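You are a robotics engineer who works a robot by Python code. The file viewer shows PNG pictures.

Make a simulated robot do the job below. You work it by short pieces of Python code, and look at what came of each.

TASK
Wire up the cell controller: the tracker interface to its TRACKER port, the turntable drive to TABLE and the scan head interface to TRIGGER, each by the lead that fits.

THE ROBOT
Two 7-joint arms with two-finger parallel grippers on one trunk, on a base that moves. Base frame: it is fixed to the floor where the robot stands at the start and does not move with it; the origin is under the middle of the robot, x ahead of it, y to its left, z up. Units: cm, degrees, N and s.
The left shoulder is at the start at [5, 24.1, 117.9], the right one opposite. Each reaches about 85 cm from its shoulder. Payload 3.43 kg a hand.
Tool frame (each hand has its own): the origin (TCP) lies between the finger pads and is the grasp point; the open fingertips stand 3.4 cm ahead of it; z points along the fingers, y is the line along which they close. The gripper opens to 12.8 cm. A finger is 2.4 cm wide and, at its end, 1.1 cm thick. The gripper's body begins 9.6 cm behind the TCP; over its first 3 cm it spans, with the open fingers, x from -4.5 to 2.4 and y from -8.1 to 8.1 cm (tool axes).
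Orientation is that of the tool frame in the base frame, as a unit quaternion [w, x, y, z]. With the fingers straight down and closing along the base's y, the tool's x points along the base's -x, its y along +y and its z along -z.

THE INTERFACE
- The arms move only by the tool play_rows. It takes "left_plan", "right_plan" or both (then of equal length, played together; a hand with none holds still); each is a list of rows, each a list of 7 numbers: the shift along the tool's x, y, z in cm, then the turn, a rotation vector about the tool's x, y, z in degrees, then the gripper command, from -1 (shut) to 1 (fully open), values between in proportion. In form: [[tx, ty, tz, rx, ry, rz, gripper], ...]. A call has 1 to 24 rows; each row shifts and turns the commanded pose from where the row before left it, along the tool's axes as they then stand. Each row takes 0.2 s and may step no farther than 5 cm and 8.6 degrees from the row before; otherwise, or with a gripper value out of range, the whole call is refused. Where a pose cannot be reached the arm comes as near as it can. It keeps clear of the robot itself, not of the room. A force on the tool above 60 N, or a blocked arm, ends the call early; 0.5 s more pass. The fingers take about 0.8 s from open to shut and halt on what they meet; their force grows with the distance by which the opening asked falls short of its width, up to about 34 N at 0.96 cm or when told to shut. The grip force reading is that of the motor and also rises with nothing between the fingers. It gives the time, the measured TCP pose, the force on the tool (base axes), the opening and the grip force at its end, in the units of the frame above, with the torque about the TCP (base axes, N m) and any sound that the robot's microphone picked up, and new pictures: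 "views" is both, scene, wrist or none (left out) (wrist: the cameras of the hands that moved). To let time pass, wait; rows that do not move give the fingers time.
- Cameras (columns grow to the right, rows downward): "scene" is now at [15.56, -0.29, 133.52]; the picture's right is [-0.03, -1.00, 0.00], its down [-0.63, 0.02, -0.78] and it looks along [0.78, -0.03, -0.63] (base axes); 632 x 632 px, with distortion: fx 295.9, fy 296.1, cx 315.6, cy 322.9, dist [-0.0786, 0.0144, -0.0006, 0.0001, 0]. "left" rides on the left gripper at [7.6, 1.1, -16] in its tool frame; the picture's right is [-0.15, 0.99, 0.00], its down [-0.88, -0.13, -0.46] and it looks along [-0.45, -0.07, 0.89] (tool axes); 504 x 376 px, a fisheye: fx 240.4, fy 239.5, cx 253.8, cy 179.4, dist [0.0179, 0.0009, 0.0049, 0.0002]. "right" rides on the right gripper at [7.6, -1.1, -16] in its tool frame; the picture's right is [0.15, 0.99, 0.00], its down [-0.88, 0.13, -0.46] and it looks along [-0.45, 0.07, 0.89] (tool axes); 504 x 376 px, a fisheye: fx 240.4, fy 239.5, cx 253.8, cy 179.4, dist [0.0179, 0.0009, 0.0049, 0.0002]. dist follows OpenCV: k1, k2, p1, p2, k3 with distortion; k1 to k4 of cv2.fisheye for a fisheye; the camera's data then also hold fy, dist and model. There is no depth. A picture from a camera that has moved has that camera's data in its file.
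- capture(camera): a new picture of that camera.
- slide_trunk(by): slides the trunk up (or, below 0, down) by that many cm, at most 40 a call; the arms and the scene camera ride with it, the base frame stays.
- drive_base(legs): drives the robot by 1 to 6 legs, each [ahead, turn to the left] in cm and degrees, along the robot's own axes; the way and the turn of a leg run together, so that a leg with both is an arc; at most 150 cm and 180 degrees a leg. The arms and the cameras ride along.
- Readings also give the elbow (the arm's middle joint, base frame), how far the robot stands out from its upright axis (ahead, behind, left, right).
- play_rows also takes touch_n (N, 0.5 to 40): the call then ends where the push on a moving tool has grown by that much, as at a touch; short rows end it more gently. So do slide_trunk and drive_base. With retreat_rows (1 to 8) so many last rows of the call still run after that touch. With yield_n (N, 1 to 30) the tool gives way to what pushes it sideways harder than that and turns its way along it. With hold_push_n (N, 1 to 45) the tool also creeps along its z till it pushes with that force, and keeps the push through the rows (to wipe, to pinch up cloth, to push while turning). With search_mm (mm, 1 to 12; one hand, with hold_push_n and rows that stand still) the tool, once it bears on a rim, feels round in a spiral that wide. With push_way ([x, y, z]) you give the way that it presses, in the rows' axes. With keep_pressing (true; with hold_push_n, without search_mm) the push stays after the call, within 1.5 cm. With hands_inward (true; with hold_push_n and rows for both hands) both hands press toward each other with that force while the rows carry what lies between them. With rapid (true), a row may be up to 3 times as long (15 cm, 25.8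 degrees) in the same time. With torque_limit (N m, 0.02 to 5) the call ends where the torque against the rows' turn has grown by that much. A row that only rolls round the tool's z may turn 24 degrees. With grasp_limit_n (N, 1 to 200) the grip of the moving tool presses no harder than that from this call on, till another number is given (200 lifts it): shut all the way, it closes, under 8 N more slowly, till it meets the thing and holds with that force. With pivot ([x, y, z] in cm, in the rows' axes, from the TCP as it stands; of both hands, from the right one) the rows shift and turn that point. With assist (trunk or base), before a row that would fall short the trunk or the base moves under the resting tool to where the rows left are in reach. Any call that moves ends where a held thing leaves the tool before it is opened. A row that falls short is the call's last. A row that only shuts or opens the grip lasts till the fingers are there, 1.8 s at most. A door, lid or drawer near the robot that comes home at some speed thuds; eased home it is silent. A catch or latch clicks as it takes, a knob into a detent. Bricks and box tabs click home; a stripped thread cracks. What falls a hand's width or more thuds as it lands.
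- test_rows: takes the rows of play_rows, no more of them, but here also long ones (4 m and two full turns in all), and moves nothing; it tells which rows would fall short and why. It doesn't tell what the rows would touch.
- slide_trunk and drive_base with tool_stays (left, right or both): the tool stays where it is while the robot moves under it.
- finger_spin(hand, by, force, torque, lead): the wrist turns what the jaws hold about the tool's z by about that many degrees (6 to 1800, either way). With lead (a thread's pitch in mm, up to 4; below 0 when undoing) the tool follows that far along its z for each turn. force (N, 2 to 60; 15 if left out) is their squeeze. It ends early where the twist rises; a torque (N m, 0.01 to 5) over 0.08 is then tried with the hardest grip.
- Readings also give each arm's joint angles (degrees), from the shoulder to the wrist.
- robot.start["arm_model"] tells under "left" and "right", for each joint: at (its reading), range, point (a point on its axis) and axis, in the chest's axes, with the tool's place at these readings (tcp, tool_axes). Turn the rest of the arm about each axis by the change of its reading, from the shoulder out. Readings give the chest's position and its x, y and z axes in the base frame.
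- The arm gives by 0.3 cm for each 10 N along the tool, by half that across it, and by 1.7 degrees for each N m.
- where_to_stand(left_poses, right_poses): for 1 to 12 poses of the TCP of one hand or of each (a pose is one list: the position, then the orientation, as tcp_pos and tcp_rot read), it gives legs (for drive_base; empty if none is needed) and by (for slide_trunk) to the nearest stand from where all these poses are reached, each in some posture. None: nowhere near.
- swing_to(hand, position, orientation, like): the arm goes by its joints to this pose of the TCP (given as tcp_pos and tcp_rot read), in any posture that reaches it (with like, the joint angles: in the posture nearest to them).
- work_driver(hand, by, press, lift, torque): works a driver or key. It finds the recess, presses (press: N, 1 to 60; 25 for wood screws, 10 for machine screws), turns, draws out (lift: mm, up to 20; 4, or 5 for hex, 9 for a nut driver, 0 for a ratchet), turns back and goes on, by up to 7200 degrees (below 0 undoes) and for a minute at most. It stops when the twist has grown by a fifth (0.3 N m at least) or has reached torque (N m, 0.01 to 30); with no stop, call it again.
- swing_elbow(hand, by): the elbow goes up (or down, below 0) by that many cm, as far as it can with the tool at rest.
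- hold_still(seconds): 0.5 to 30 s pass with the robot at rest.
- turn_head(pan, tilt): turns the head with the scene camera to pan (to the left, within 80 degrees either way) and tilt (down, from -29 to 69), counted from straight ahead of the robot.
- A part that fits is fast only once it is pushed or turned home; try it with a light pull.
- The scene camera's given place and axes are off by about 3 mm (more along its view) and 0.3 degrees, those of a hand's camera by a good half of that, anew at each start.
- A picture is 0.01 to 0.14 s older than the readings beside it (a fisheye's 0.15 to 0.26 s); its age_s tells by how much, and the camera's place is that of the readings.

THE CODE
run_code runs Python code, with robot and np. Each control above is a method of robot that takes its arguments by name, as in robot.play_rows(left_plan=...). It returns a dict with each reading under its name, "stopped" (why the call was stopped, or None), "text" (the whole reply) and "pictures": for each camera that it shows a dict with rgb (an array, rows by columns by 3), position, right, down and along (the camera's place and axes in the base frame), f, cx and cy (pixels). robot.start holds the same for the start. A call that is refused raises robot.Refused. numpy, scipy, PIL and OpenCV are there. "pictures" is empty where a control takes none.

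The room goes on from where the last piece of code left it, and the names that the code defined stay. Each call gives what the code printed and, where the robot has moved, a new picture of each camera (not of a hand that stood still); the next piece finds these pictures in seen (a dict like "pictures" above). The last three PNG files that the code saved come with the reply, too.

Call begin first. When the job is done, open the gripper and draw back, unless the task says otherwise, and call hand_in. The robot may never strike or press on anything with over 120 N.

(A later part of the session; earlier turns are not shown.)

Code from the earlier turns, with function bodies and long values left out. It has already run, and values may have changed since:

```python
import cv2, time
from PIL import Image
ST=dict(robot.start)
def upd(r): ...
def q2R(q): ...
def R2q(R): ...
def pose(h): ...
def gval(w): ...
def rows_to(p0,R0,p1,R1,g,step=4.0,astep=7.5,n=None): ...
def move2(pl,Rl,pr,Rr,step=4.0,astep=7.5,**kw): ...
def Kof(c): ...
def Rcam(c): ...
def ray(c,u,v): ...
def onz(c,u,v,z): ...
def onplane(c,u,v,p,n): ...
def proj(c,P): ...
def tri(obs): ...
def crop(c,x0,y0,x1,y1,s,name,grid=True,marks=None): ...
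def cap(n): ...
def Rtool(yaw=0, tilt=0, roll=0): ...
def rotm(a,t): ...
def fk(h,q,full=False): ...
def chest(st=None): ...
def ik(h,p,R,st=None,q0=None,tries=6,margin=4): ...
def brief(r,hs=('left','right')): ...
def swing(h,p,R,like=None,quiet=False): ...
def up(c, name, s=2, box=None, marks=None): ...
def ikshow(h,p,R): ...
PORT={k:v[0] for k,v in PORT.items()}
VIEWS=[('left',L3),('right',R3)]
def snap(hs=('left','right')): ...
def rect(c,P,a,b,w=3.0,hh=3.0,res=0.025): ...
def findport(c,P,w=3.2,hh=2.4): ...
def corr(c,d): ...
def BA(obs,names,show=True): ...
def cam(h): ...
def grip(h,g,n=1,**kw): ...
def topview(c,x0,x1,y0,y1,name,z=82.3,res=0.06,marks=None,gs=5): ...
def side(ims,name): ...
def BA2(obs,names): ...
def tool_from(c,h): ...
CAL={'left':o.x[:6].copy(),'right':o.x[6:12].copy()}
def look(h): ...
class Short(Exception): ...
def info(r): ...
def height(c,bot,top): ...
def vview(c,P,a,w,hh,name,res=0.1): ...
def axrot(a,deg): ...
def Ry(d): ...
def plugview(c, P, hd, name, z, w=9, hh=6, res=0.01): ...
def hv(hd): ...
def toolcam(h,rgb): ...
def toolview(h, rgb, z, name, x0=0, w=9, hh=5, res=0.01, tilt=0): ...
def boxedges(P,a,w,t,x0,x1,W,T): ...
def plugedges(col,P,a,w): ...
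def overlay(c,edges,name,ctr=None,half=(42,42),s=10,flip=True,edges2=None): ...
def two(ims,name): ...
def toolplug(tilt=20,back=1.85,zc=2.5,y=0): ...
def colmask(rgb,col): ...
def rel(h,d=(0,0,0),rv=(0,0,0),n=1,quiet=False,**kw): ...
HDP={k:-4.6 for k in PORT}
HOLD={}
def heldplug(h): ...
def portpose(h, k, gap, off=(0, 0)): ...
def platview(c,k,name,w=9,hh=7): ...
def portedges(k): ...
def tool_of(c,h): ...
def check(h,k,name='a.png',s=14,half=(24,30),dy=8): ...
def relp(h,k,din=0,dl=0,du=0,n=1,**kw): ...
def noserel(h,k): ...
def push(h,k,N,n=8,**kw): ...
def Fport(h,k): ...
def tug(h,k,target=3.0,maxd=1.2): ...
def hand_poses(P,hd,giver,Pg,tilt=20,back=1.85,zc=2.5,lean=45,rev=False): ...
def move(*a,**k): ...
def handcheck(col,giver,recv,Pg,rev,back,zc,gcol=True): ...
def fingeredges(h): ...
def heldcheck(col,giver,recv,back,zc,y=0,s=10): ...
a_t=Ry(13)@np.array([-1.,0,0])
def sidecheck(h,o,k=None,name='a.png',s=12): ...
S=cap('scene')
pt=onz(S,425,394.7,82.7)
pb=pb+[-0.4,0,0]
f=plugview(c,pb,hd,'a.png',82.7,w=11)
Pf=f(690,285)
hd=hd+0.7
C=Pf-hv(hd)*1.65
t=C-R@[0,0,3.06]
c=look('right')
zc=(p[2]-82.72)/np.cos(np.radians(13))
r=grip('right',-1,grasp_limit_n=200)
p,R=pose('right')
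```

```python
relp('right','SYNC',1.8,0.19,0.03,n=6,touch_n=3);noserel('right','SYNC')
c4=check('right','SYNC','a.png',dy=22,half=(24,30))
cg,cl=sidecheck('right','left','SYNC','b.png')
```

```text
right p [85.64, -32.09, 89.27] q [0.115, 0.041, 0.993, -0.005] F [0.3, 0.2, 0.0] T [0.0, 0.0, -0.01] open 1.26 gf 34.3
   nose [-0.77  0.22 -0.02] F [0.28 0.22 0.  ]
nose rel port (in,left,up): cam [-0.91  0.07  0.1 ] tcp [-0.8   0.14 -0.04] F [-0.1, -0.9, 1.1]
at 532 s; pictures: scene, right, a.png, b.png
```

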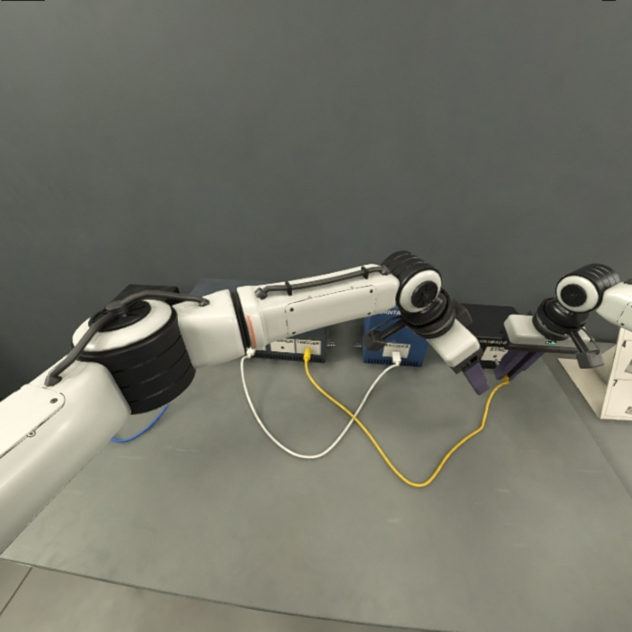

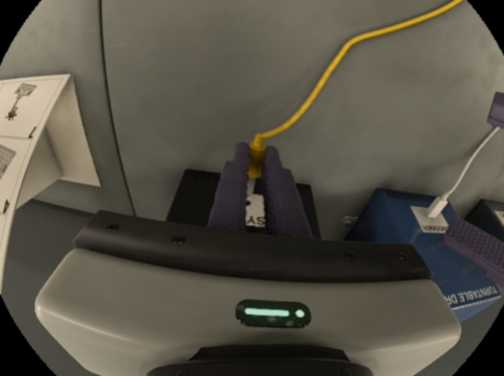

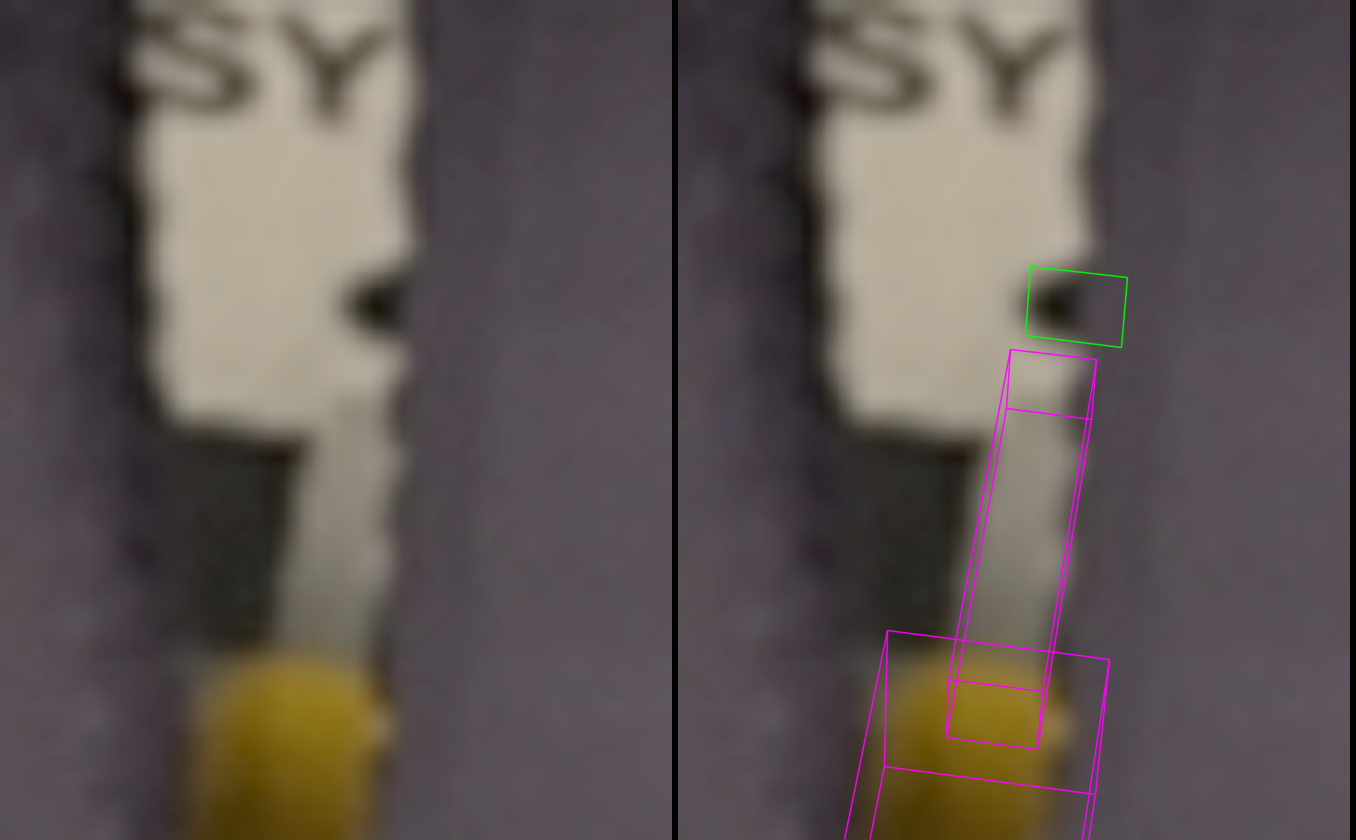

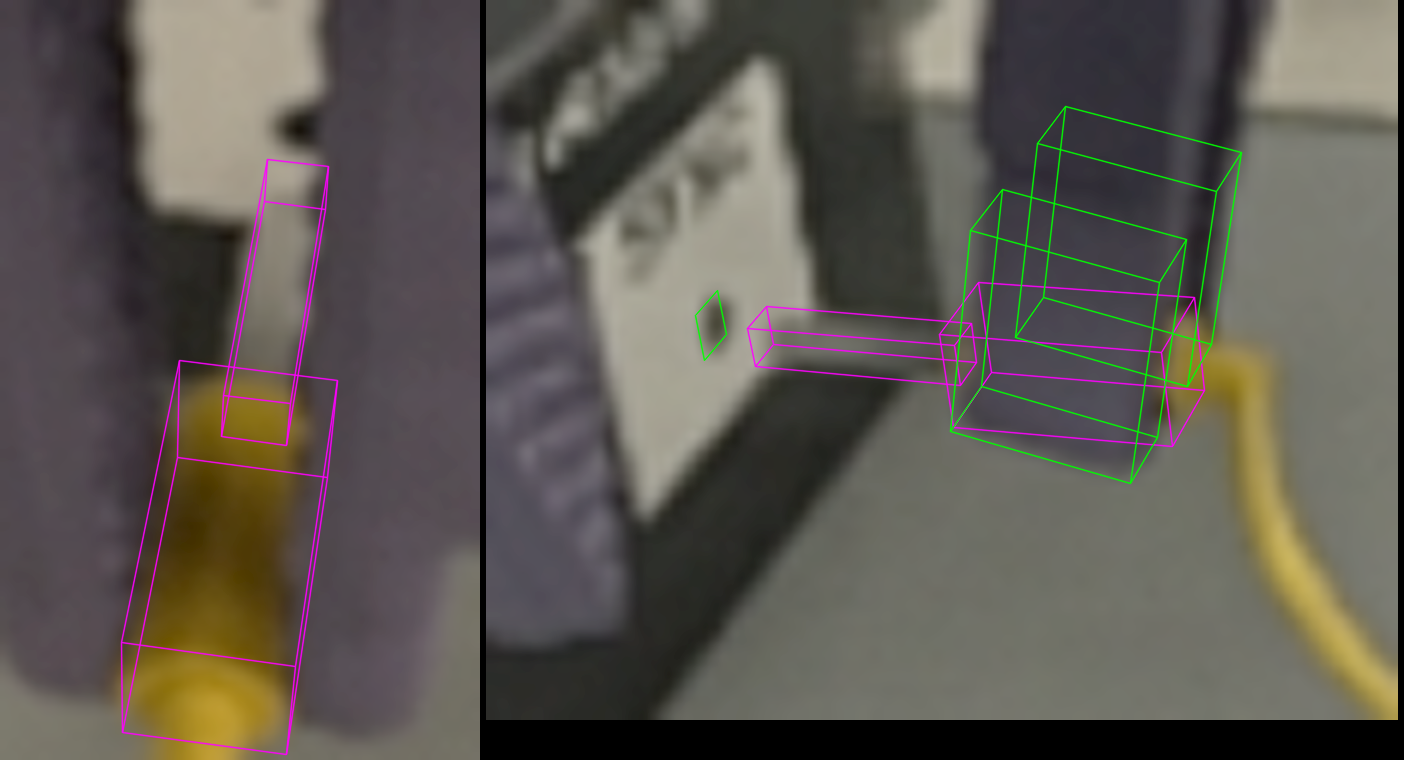

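```python
relp('right','SYNC',0.1,-0.03,0.06)
relp('right','SYNC',1.8,n=20,touch_n=4);noserel('right','SYNC')
c4=check('right','SYNC','a.png',dy=22,half=(24,30))
cg,cl=sidecheck('right','left','SYNC','b.png')
```

```text
right p [85.77, -32.13, 89.36] q [0.115, 0.041, 0.993, -0.005] F [0.5, 0.2, 0.6] T [-0.01, 0.01, -0.01] open 1.26 gf 34.2
right p [87.49, -32.38, 89.43] q [0.117, 0.041, 0.992, -0.006] F [-0.4, -0.6, 2.5] T [0.0, -0.09, -0.03] open 1.26 gf 33.9
STOPPED: stopped in row 20 (right hand): the force on the tool changed by as much as was asked; the commanded pose now lies on the row's line, as far along as the tool got
   nose [1.11 0.07 0.16] F [-0.35 -0.63  2.5 ]
nose rel port (in,left,up): cam [ 0.97 -0.03  0.08] tcp [1.11 0.07 0.15] F [0.8, -0.7, 2.2]
at 538 s; pictures: scene, right, a.png, b.png
```

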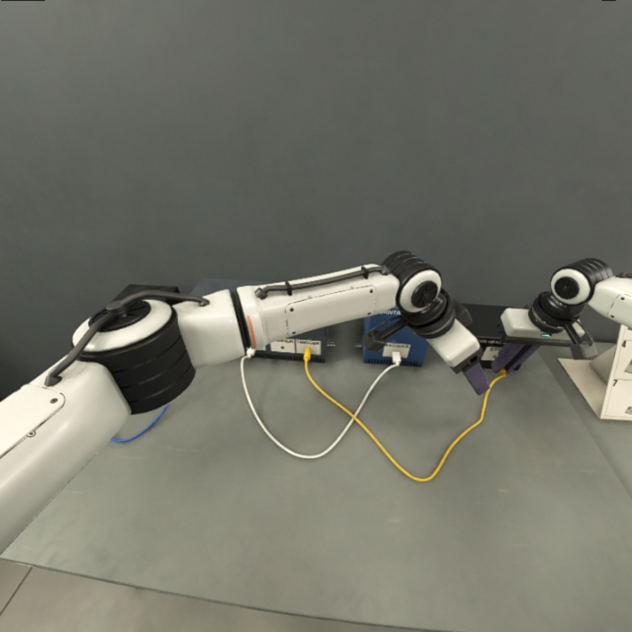

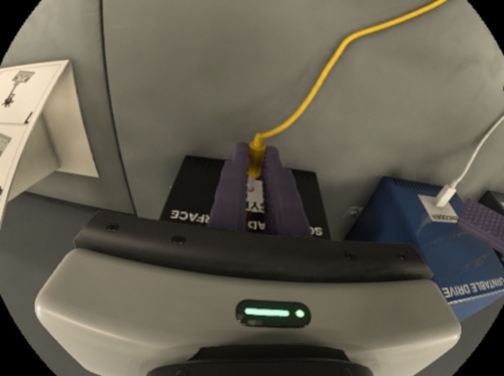

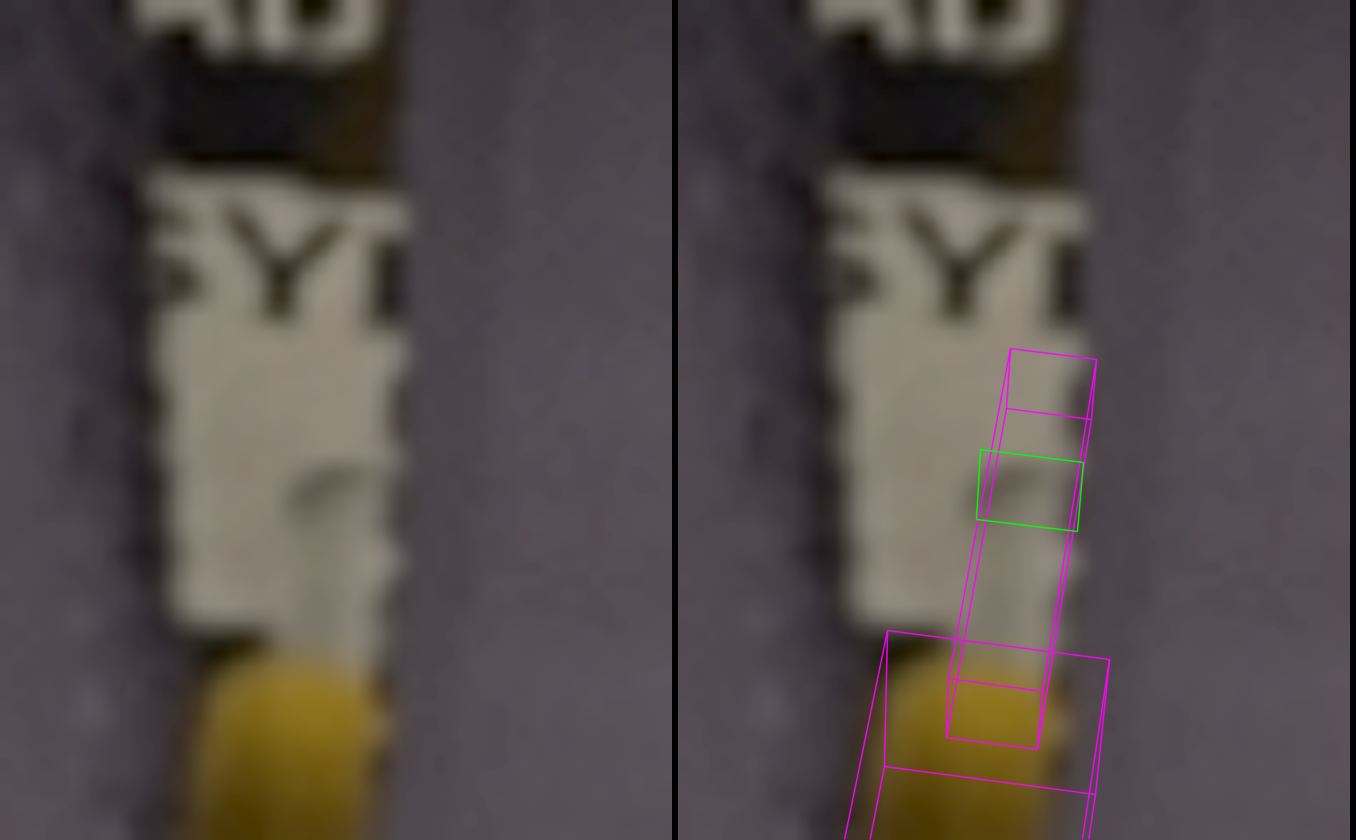

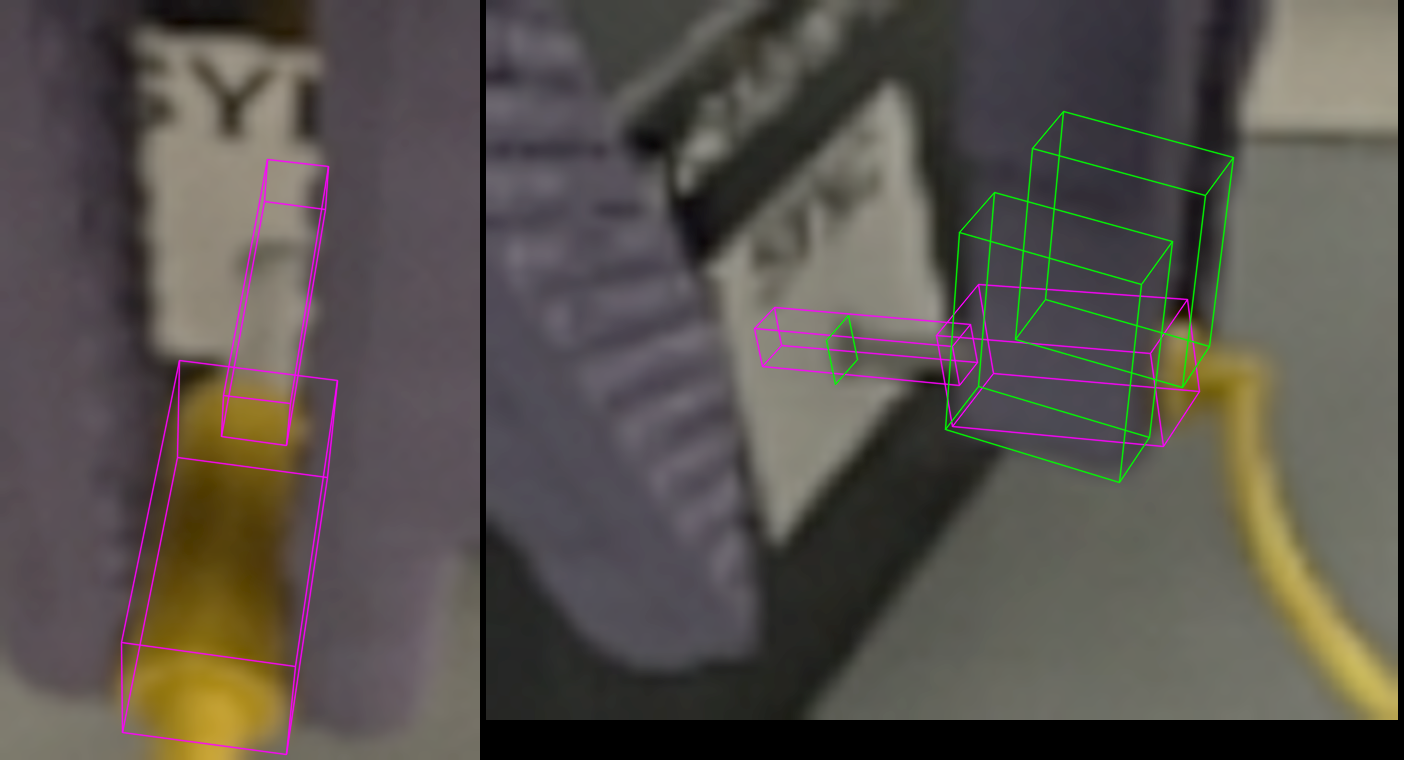

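```python
relp('right','SYNC',0,-0.01,0.06)
relp('right','SYNC',1.5,n=15,touch_n=7);d=noserel('right','SYNC')
r=push('right','SYNC',14,n=16)
c4=check('right','SYNC','a.png',dy=10,half=(24,30))
```

```text
right p [87.47, -32.38, 89.42] q [0.117, 0.041, 0.992, -0.006] F [0.2, 0.0, 2.2] T [0.01, -0.12, 0.01] open 1.26 gf 34.3
right p [88.28, -32.36, 89.55] q [0.112, 0.039, 0.993, -0.005] F [-1.1, 0.5, 0.2] T [-0.02, -0.01, 0.0] open 1.26 gf 33.9
STOPPED: stopped in row 14 (right hand): the force on the tool changed by as much as was asked; the commanded pose now lies on the row's line, as far along as the tool got
   nose [1.87 0.18 0.23] F [-1.14  0.41  0.2 ]
right p [89.21, -32.39, 89.58] q [0.106, 0.039, 0.994, -0.004] F [-10.9, 2.0, 2.4] T [0.04, 0.16, -0.04] open 1.26 gf 33.9
   nose [2.76 0.23 0.19] F [-11.03   1.12   2.4 ]
nose rel port (in,left,up): cam [ 2.87 -0.06  0.13] tcp [2.78 0.23 0.19] F [-10.2, 1.4, 2.0]
at 545 s; pictures: scene, right, a.png
```

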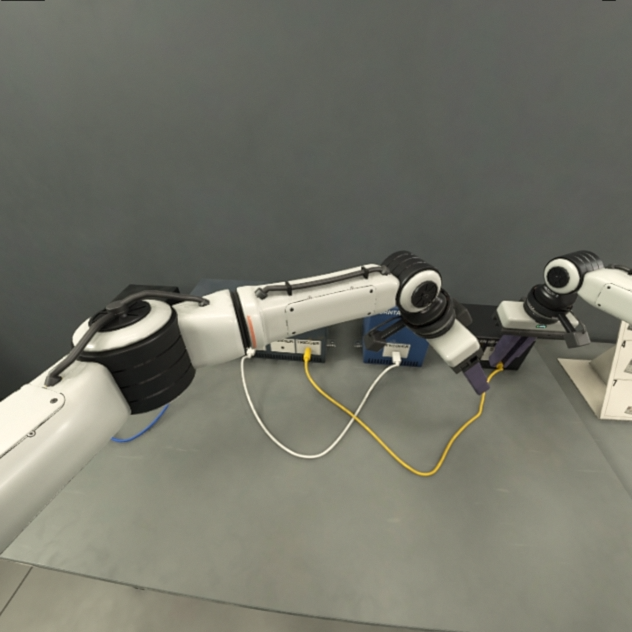

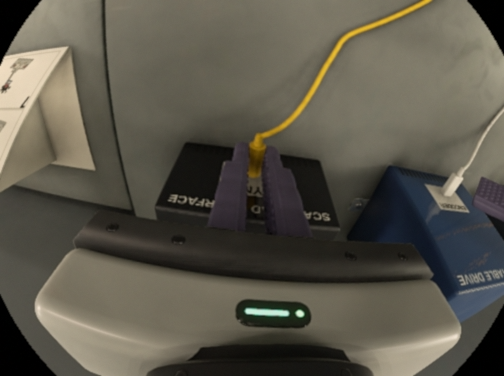

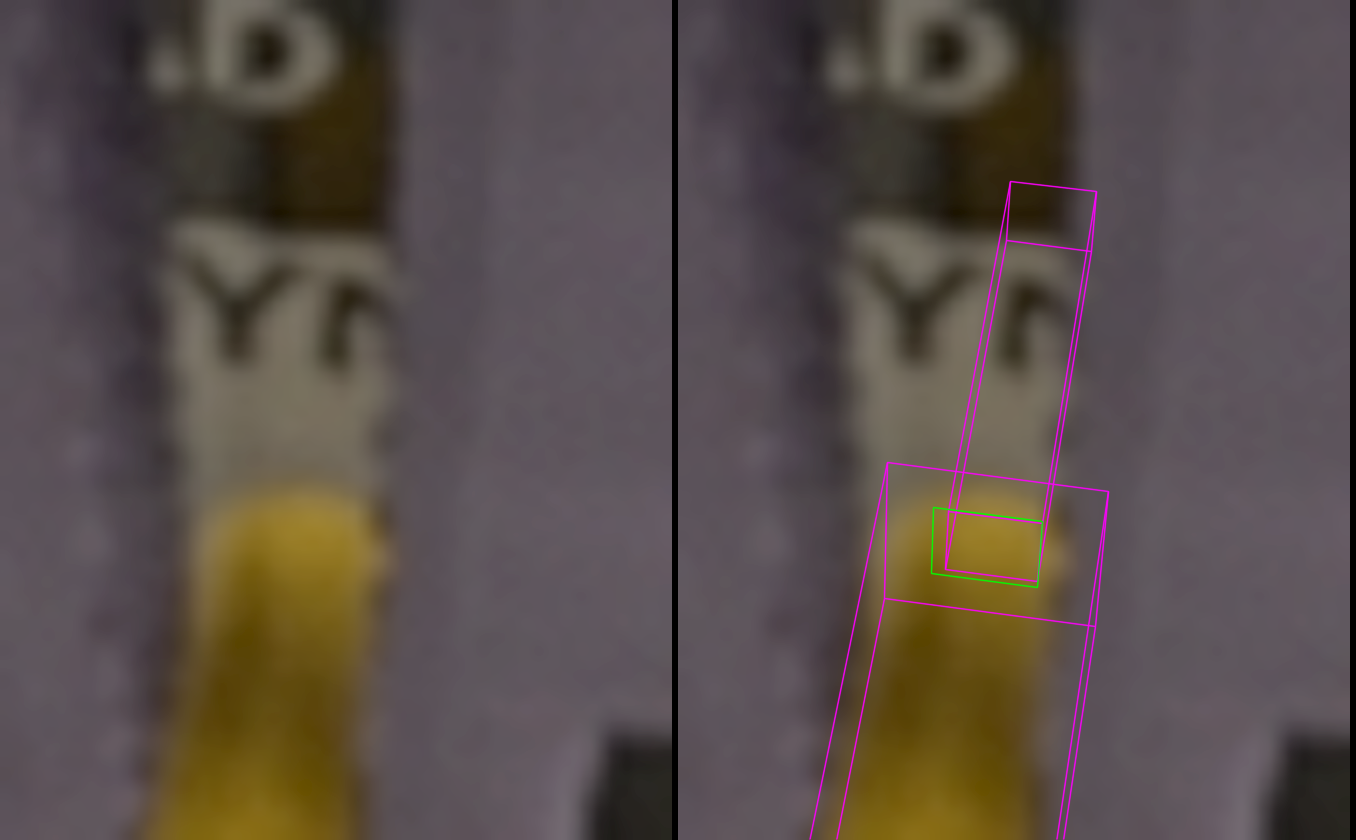

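```python
r=push('right','SYNC',16,n=12)
c4=check('right','SYNC','a.png',dy=10,half=(24,30))
```

```text
right p [89.6, -32.47, 89.47] q [0.102, 0.04, 0.994, -0.005] F [-15.7, 2.7, 1.9] T [0.0, 0.26, -0.01] open 1.26 gf 34.0
heard snap
  >> heard: snap
   nose [3.13 0.17 0.04] F [-15.87   1.43   1.9 ]
nose rel port (in,left,up): cam [2.99 0.12 0.26] tcp [3.13 0.17 0.04] F [-17.4, 2.2, 3.0]
at 548 s; pictures: scene, a.png
```

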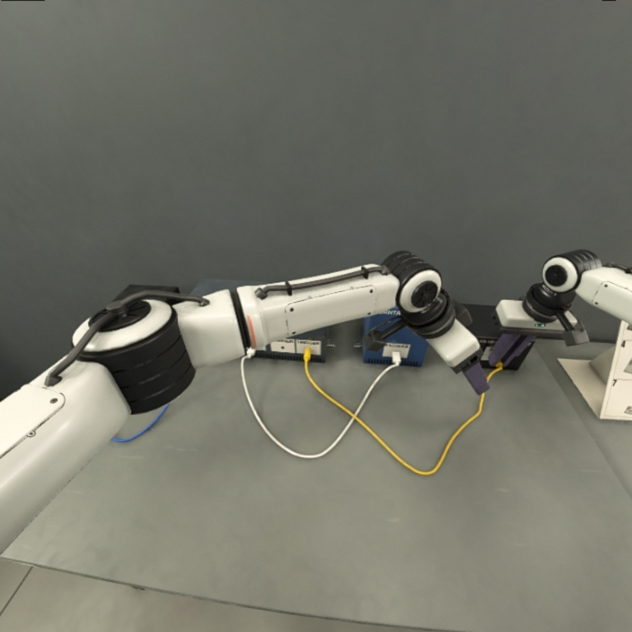

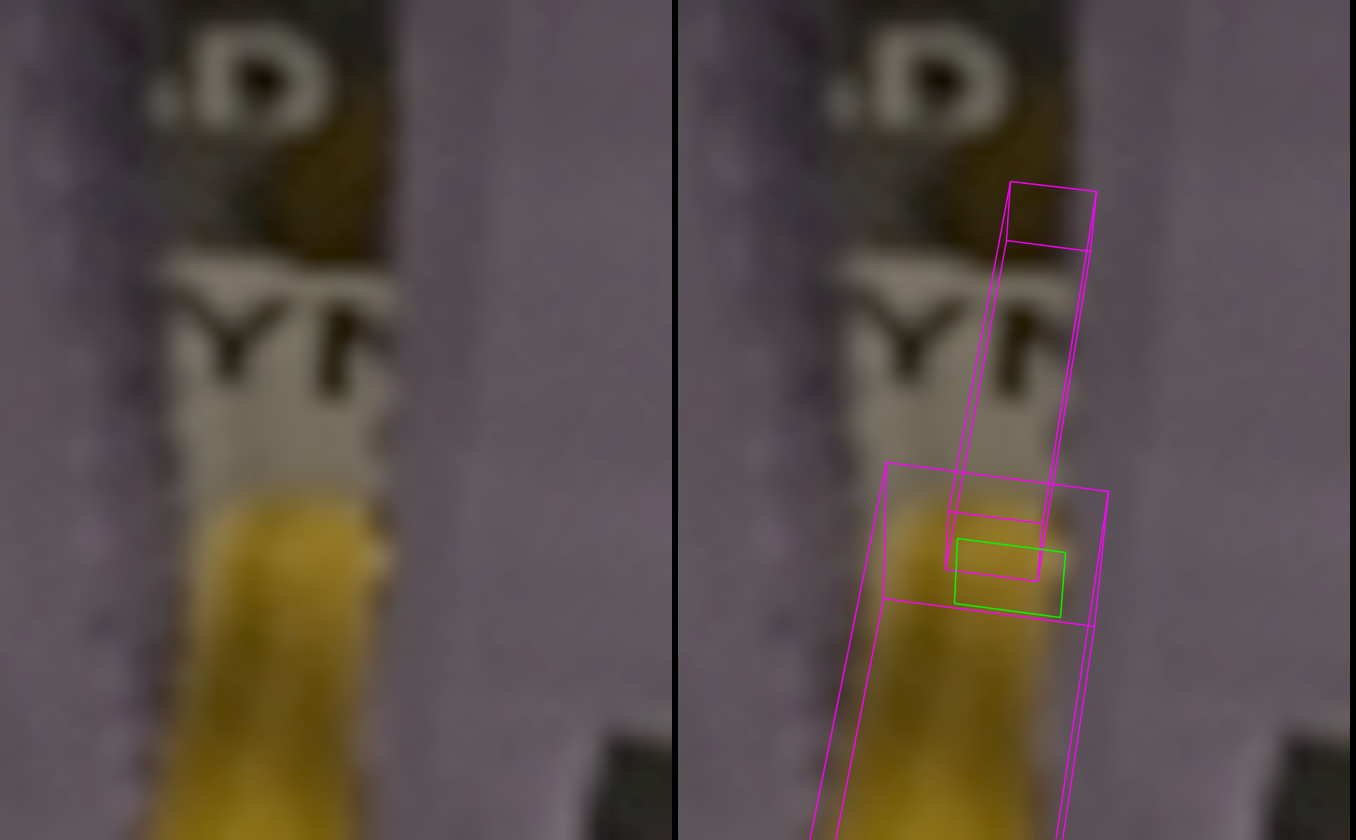

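```python
F,d=tug('right','SYNC',target=2.0);print(F,d)
relp('right','SYNC',0.035*F[0],0,0);print(Fport('right','SYNC'))
grip('right',gval(2.8))
rel('right',[0,0,-5],n=5)
move('left',[76,8,104],Rtool(-50,25),g=gval(9),quiet=True)
move('right',[85,-33,98],Rtool(-4.6,5),g=gval(9),step=2,quiet=True)
tiles=[]
def insp(h,ks):
    c=look(h)
    for k in ks:
        n=hv(HDP[k]);l=np.array([-n[1],n[0],0])
        im=overlay(c,[],None,ctr=proj(c,PORT[k]-n*1.0)[0],half=(26,26),s=8);cv2.putText(im,k,(5,20),0,.6,(255,0,0),1);tiles.append(im)
insp('right',['SYNC'])
move('left',[86,14,98],Rtool(-4.6,10),quiet=True);insp('left',['TRIGGER'])
move('left',[87,26,98],Rtool(-4.6,10),quiet=True);insp('left',['TABLE','TRACKER'])
move('left',[87,52,98],Rtool(-4.6,22),quiet=True);insp('left',['DATA'])
move('right',[80,-20,102],Rtool(-4.6,15),quiet=True)
move('right',[84,-10,98],Rtool(-4.6,15),quiet=True);insp('right',['ENCODER'])
Image.fromarray(np.vstack([np.hstack(tiles[:3]),np.hstack(tiles[3:])])).save('a.png')
```

```text
nose [3.13 0.17 0.04] F [-16.6    0.57   3.3 ]
   nose [3.14 0.17 0.05] F [-12.98   0.46   2.  ]
   nose [3.15 0.19 0.06] F [-10.45   0.26   1.  ]
   nose [3.14 0.17 0.05] F [-5.17 -0.62 -0.6 ]
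   nose [3.02 0.2  0.17] F [-3.8  -0.21 -0.2 ]
   nose [3.01 0.19 0.18] F [-2.51 -0.   -2.3 ]
   nose [3.01 0.19 0.18] F [-2.74  1.59 -1.3 ]
   nose [3.02 0.19 0.19] F [-0.79  1.04 -1.2 ]
   nose [3.02 0.21 0.19] F [3.   0.14 0.6 ]
[3.   0.14 0.6 ] 0.8800000000000001
right p [89.41, -32.43, 89.48] q [0.114, 0.039, 0.993, -0.006] F [0.9, 0.4, -1.2] T [-0.02, -0.06, -0.01] open 1.26 gf 34.0
[ 0.62 -0.25  0.7 ]
right p [89.4, -32.44, 89.47] q [0.114, 0.039, 0.993, -0.006] F [0.5, 0.0, -0.4] T [-0.03, -0.01, -0.02] open 2.78 gf 0.1
right p [88.28, -32.32, 94.34] q [0.115, 0.04, 0.993, -0.005] F [-0.2, -0.4, -0.2] T [0.04, 0.03, 0.01] open 2.78 gf 0.0
at 571 s; pictures: scene, right, left, a.png
```

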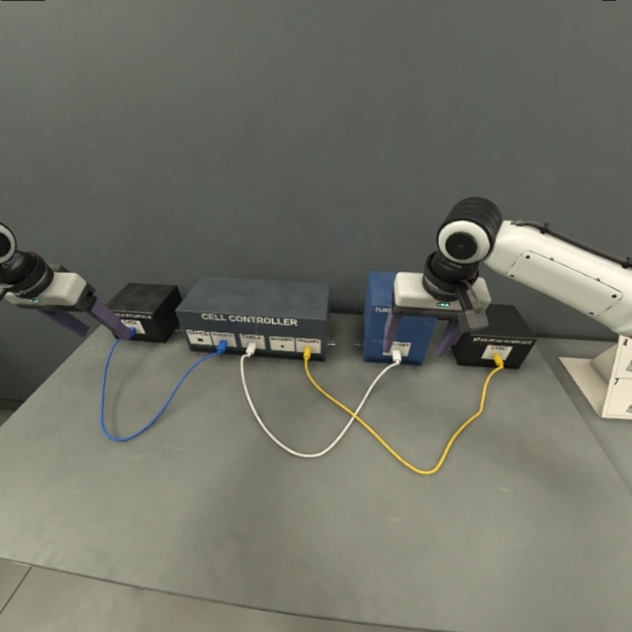

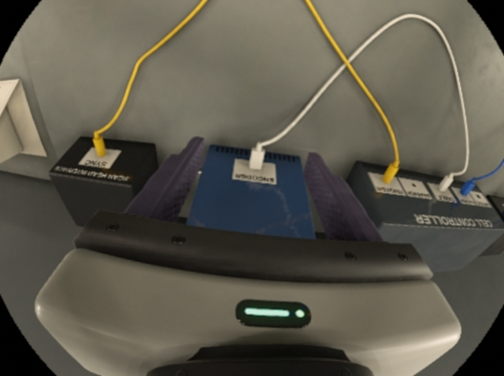

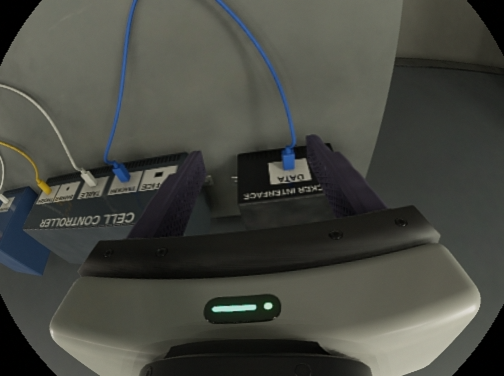

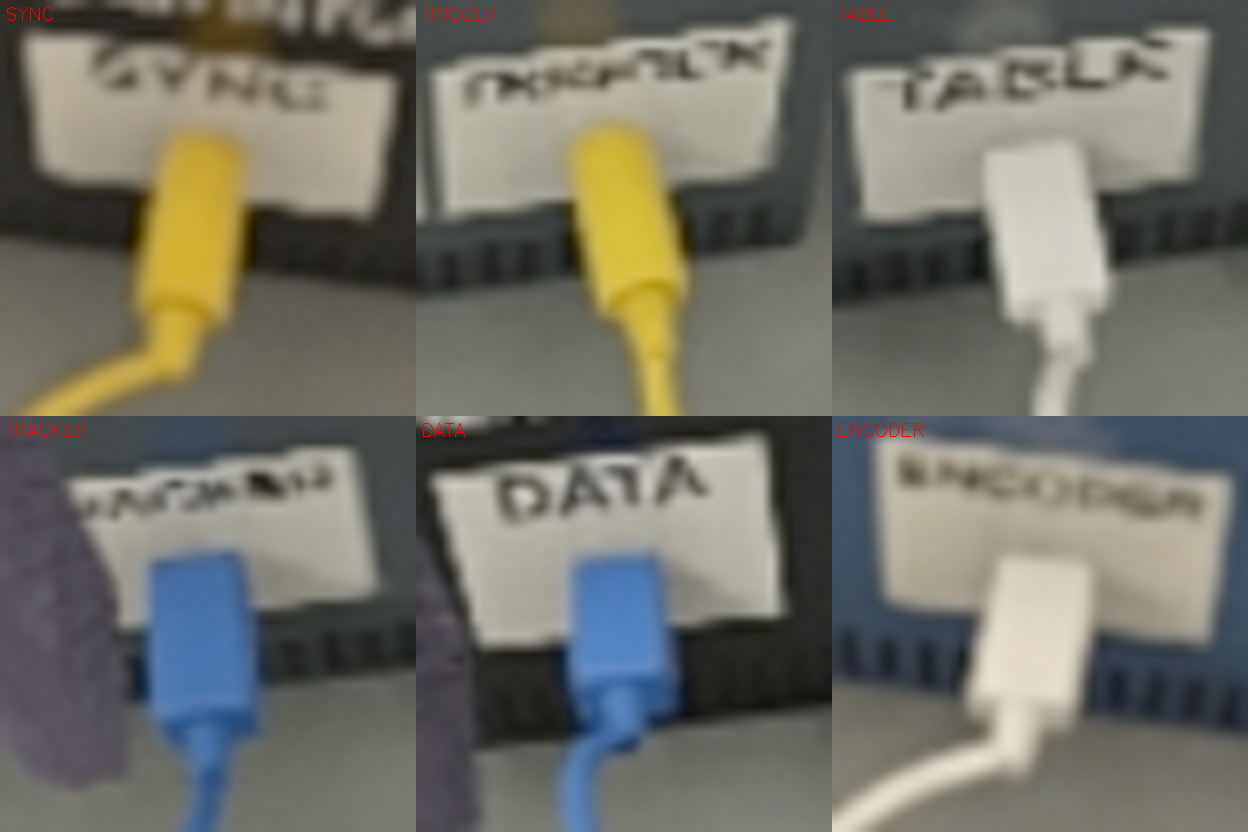

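```python
move('right',[72,-25,106],Rtool(0,10),g=1,quiet=True)
move('left',[72,48,106],Rtool(0,10),g=1,quiet=True)
move('right',[64,-30,108],Rtool(0,5))
move('left',[62,46,108],Rtool(0,5))
r=upd(robot.hold_still(seconds=3));brief(r)
S=cap('scene');crop(S,90,260,560,490,3,'a.png',grid=False)
```

```text
right p [64.02, -29.85, 108.19] q [0.045, 0.0, 0.999, 0.003] F [1.1, -0.3, 0.5] T [0.01, 0.04, 0.01] open 12.81 gf 0.1
left p [62.1, 45.74, 108.0] q [0.045, 0.0, 0.999, 0.002] F [-0.2, 0.4, 0.1] T [0.02, 0.03, -0.02] open 12.82 gf 0.1
left p [62.08, 45.74, 108.0] q [0.043, 0.0, 0.999, 0.002] F [0.2, 0.3, 0.1] T [-0.03, -0.02, -0.01] open 12.82 gf 0.1
right p [63.98, -29.85, 108.17] q [0.044, 0.001, 0.999, 0.001] F [-0.1, 0.4, 0.5] T [0.0, 0.03, -0.02] open 12.81 gf 0.0
at 580 s; pictures: scene, right, left, a.png
```

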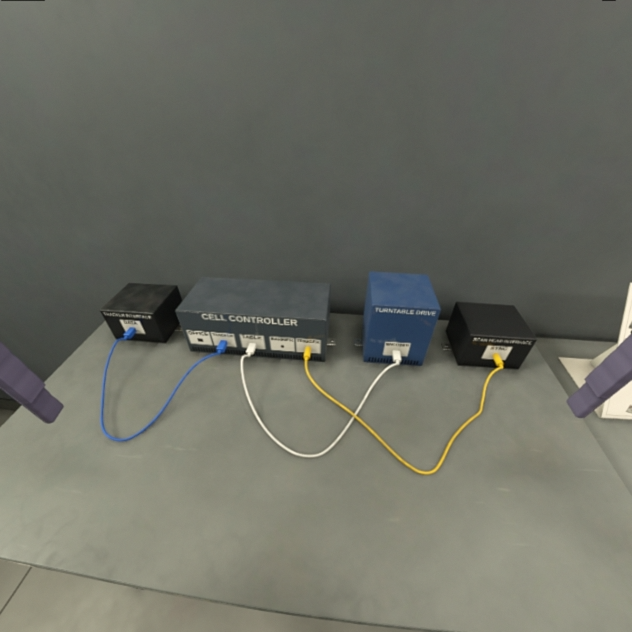

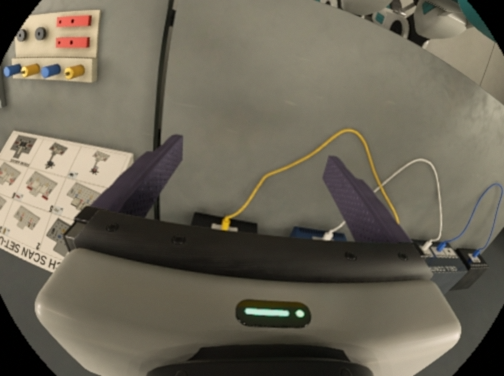

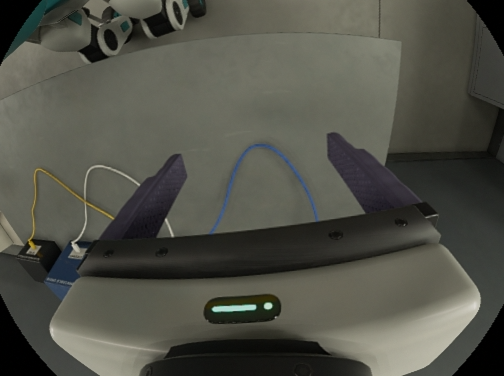

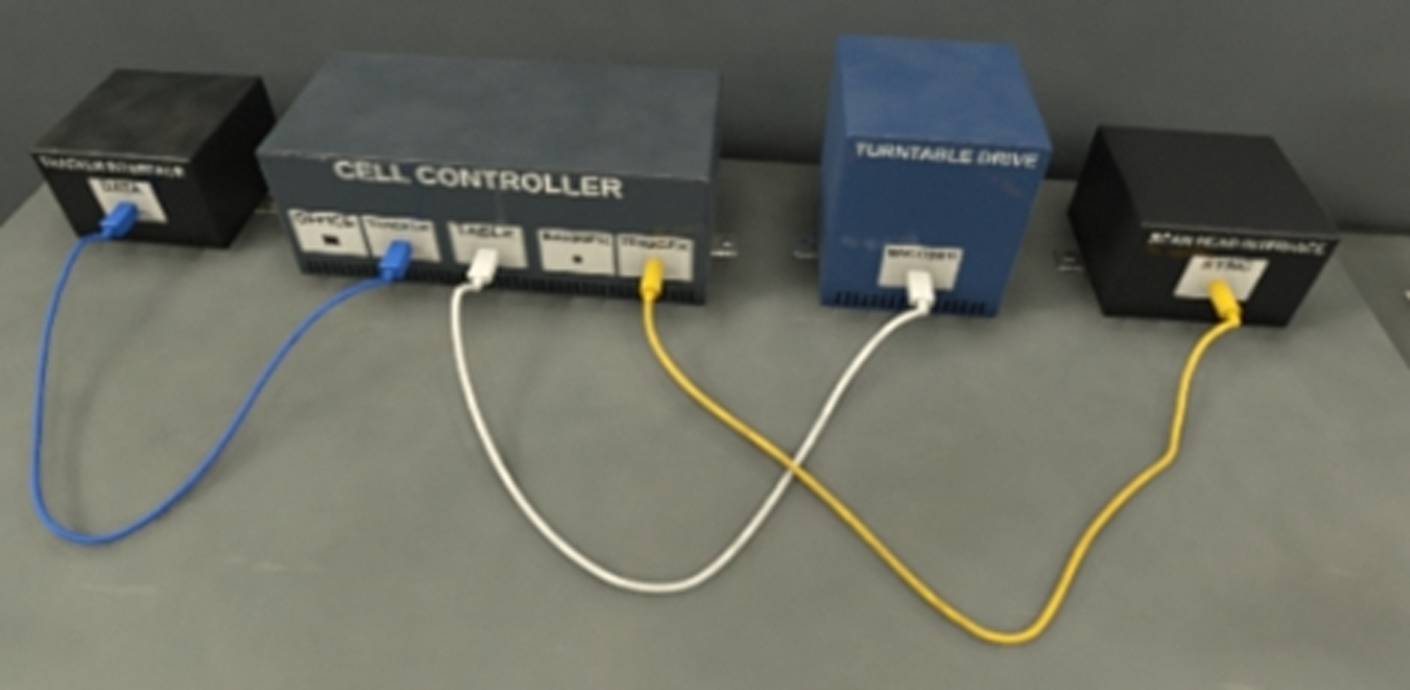

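Request:
hand_in()

```text
Handed in.
```

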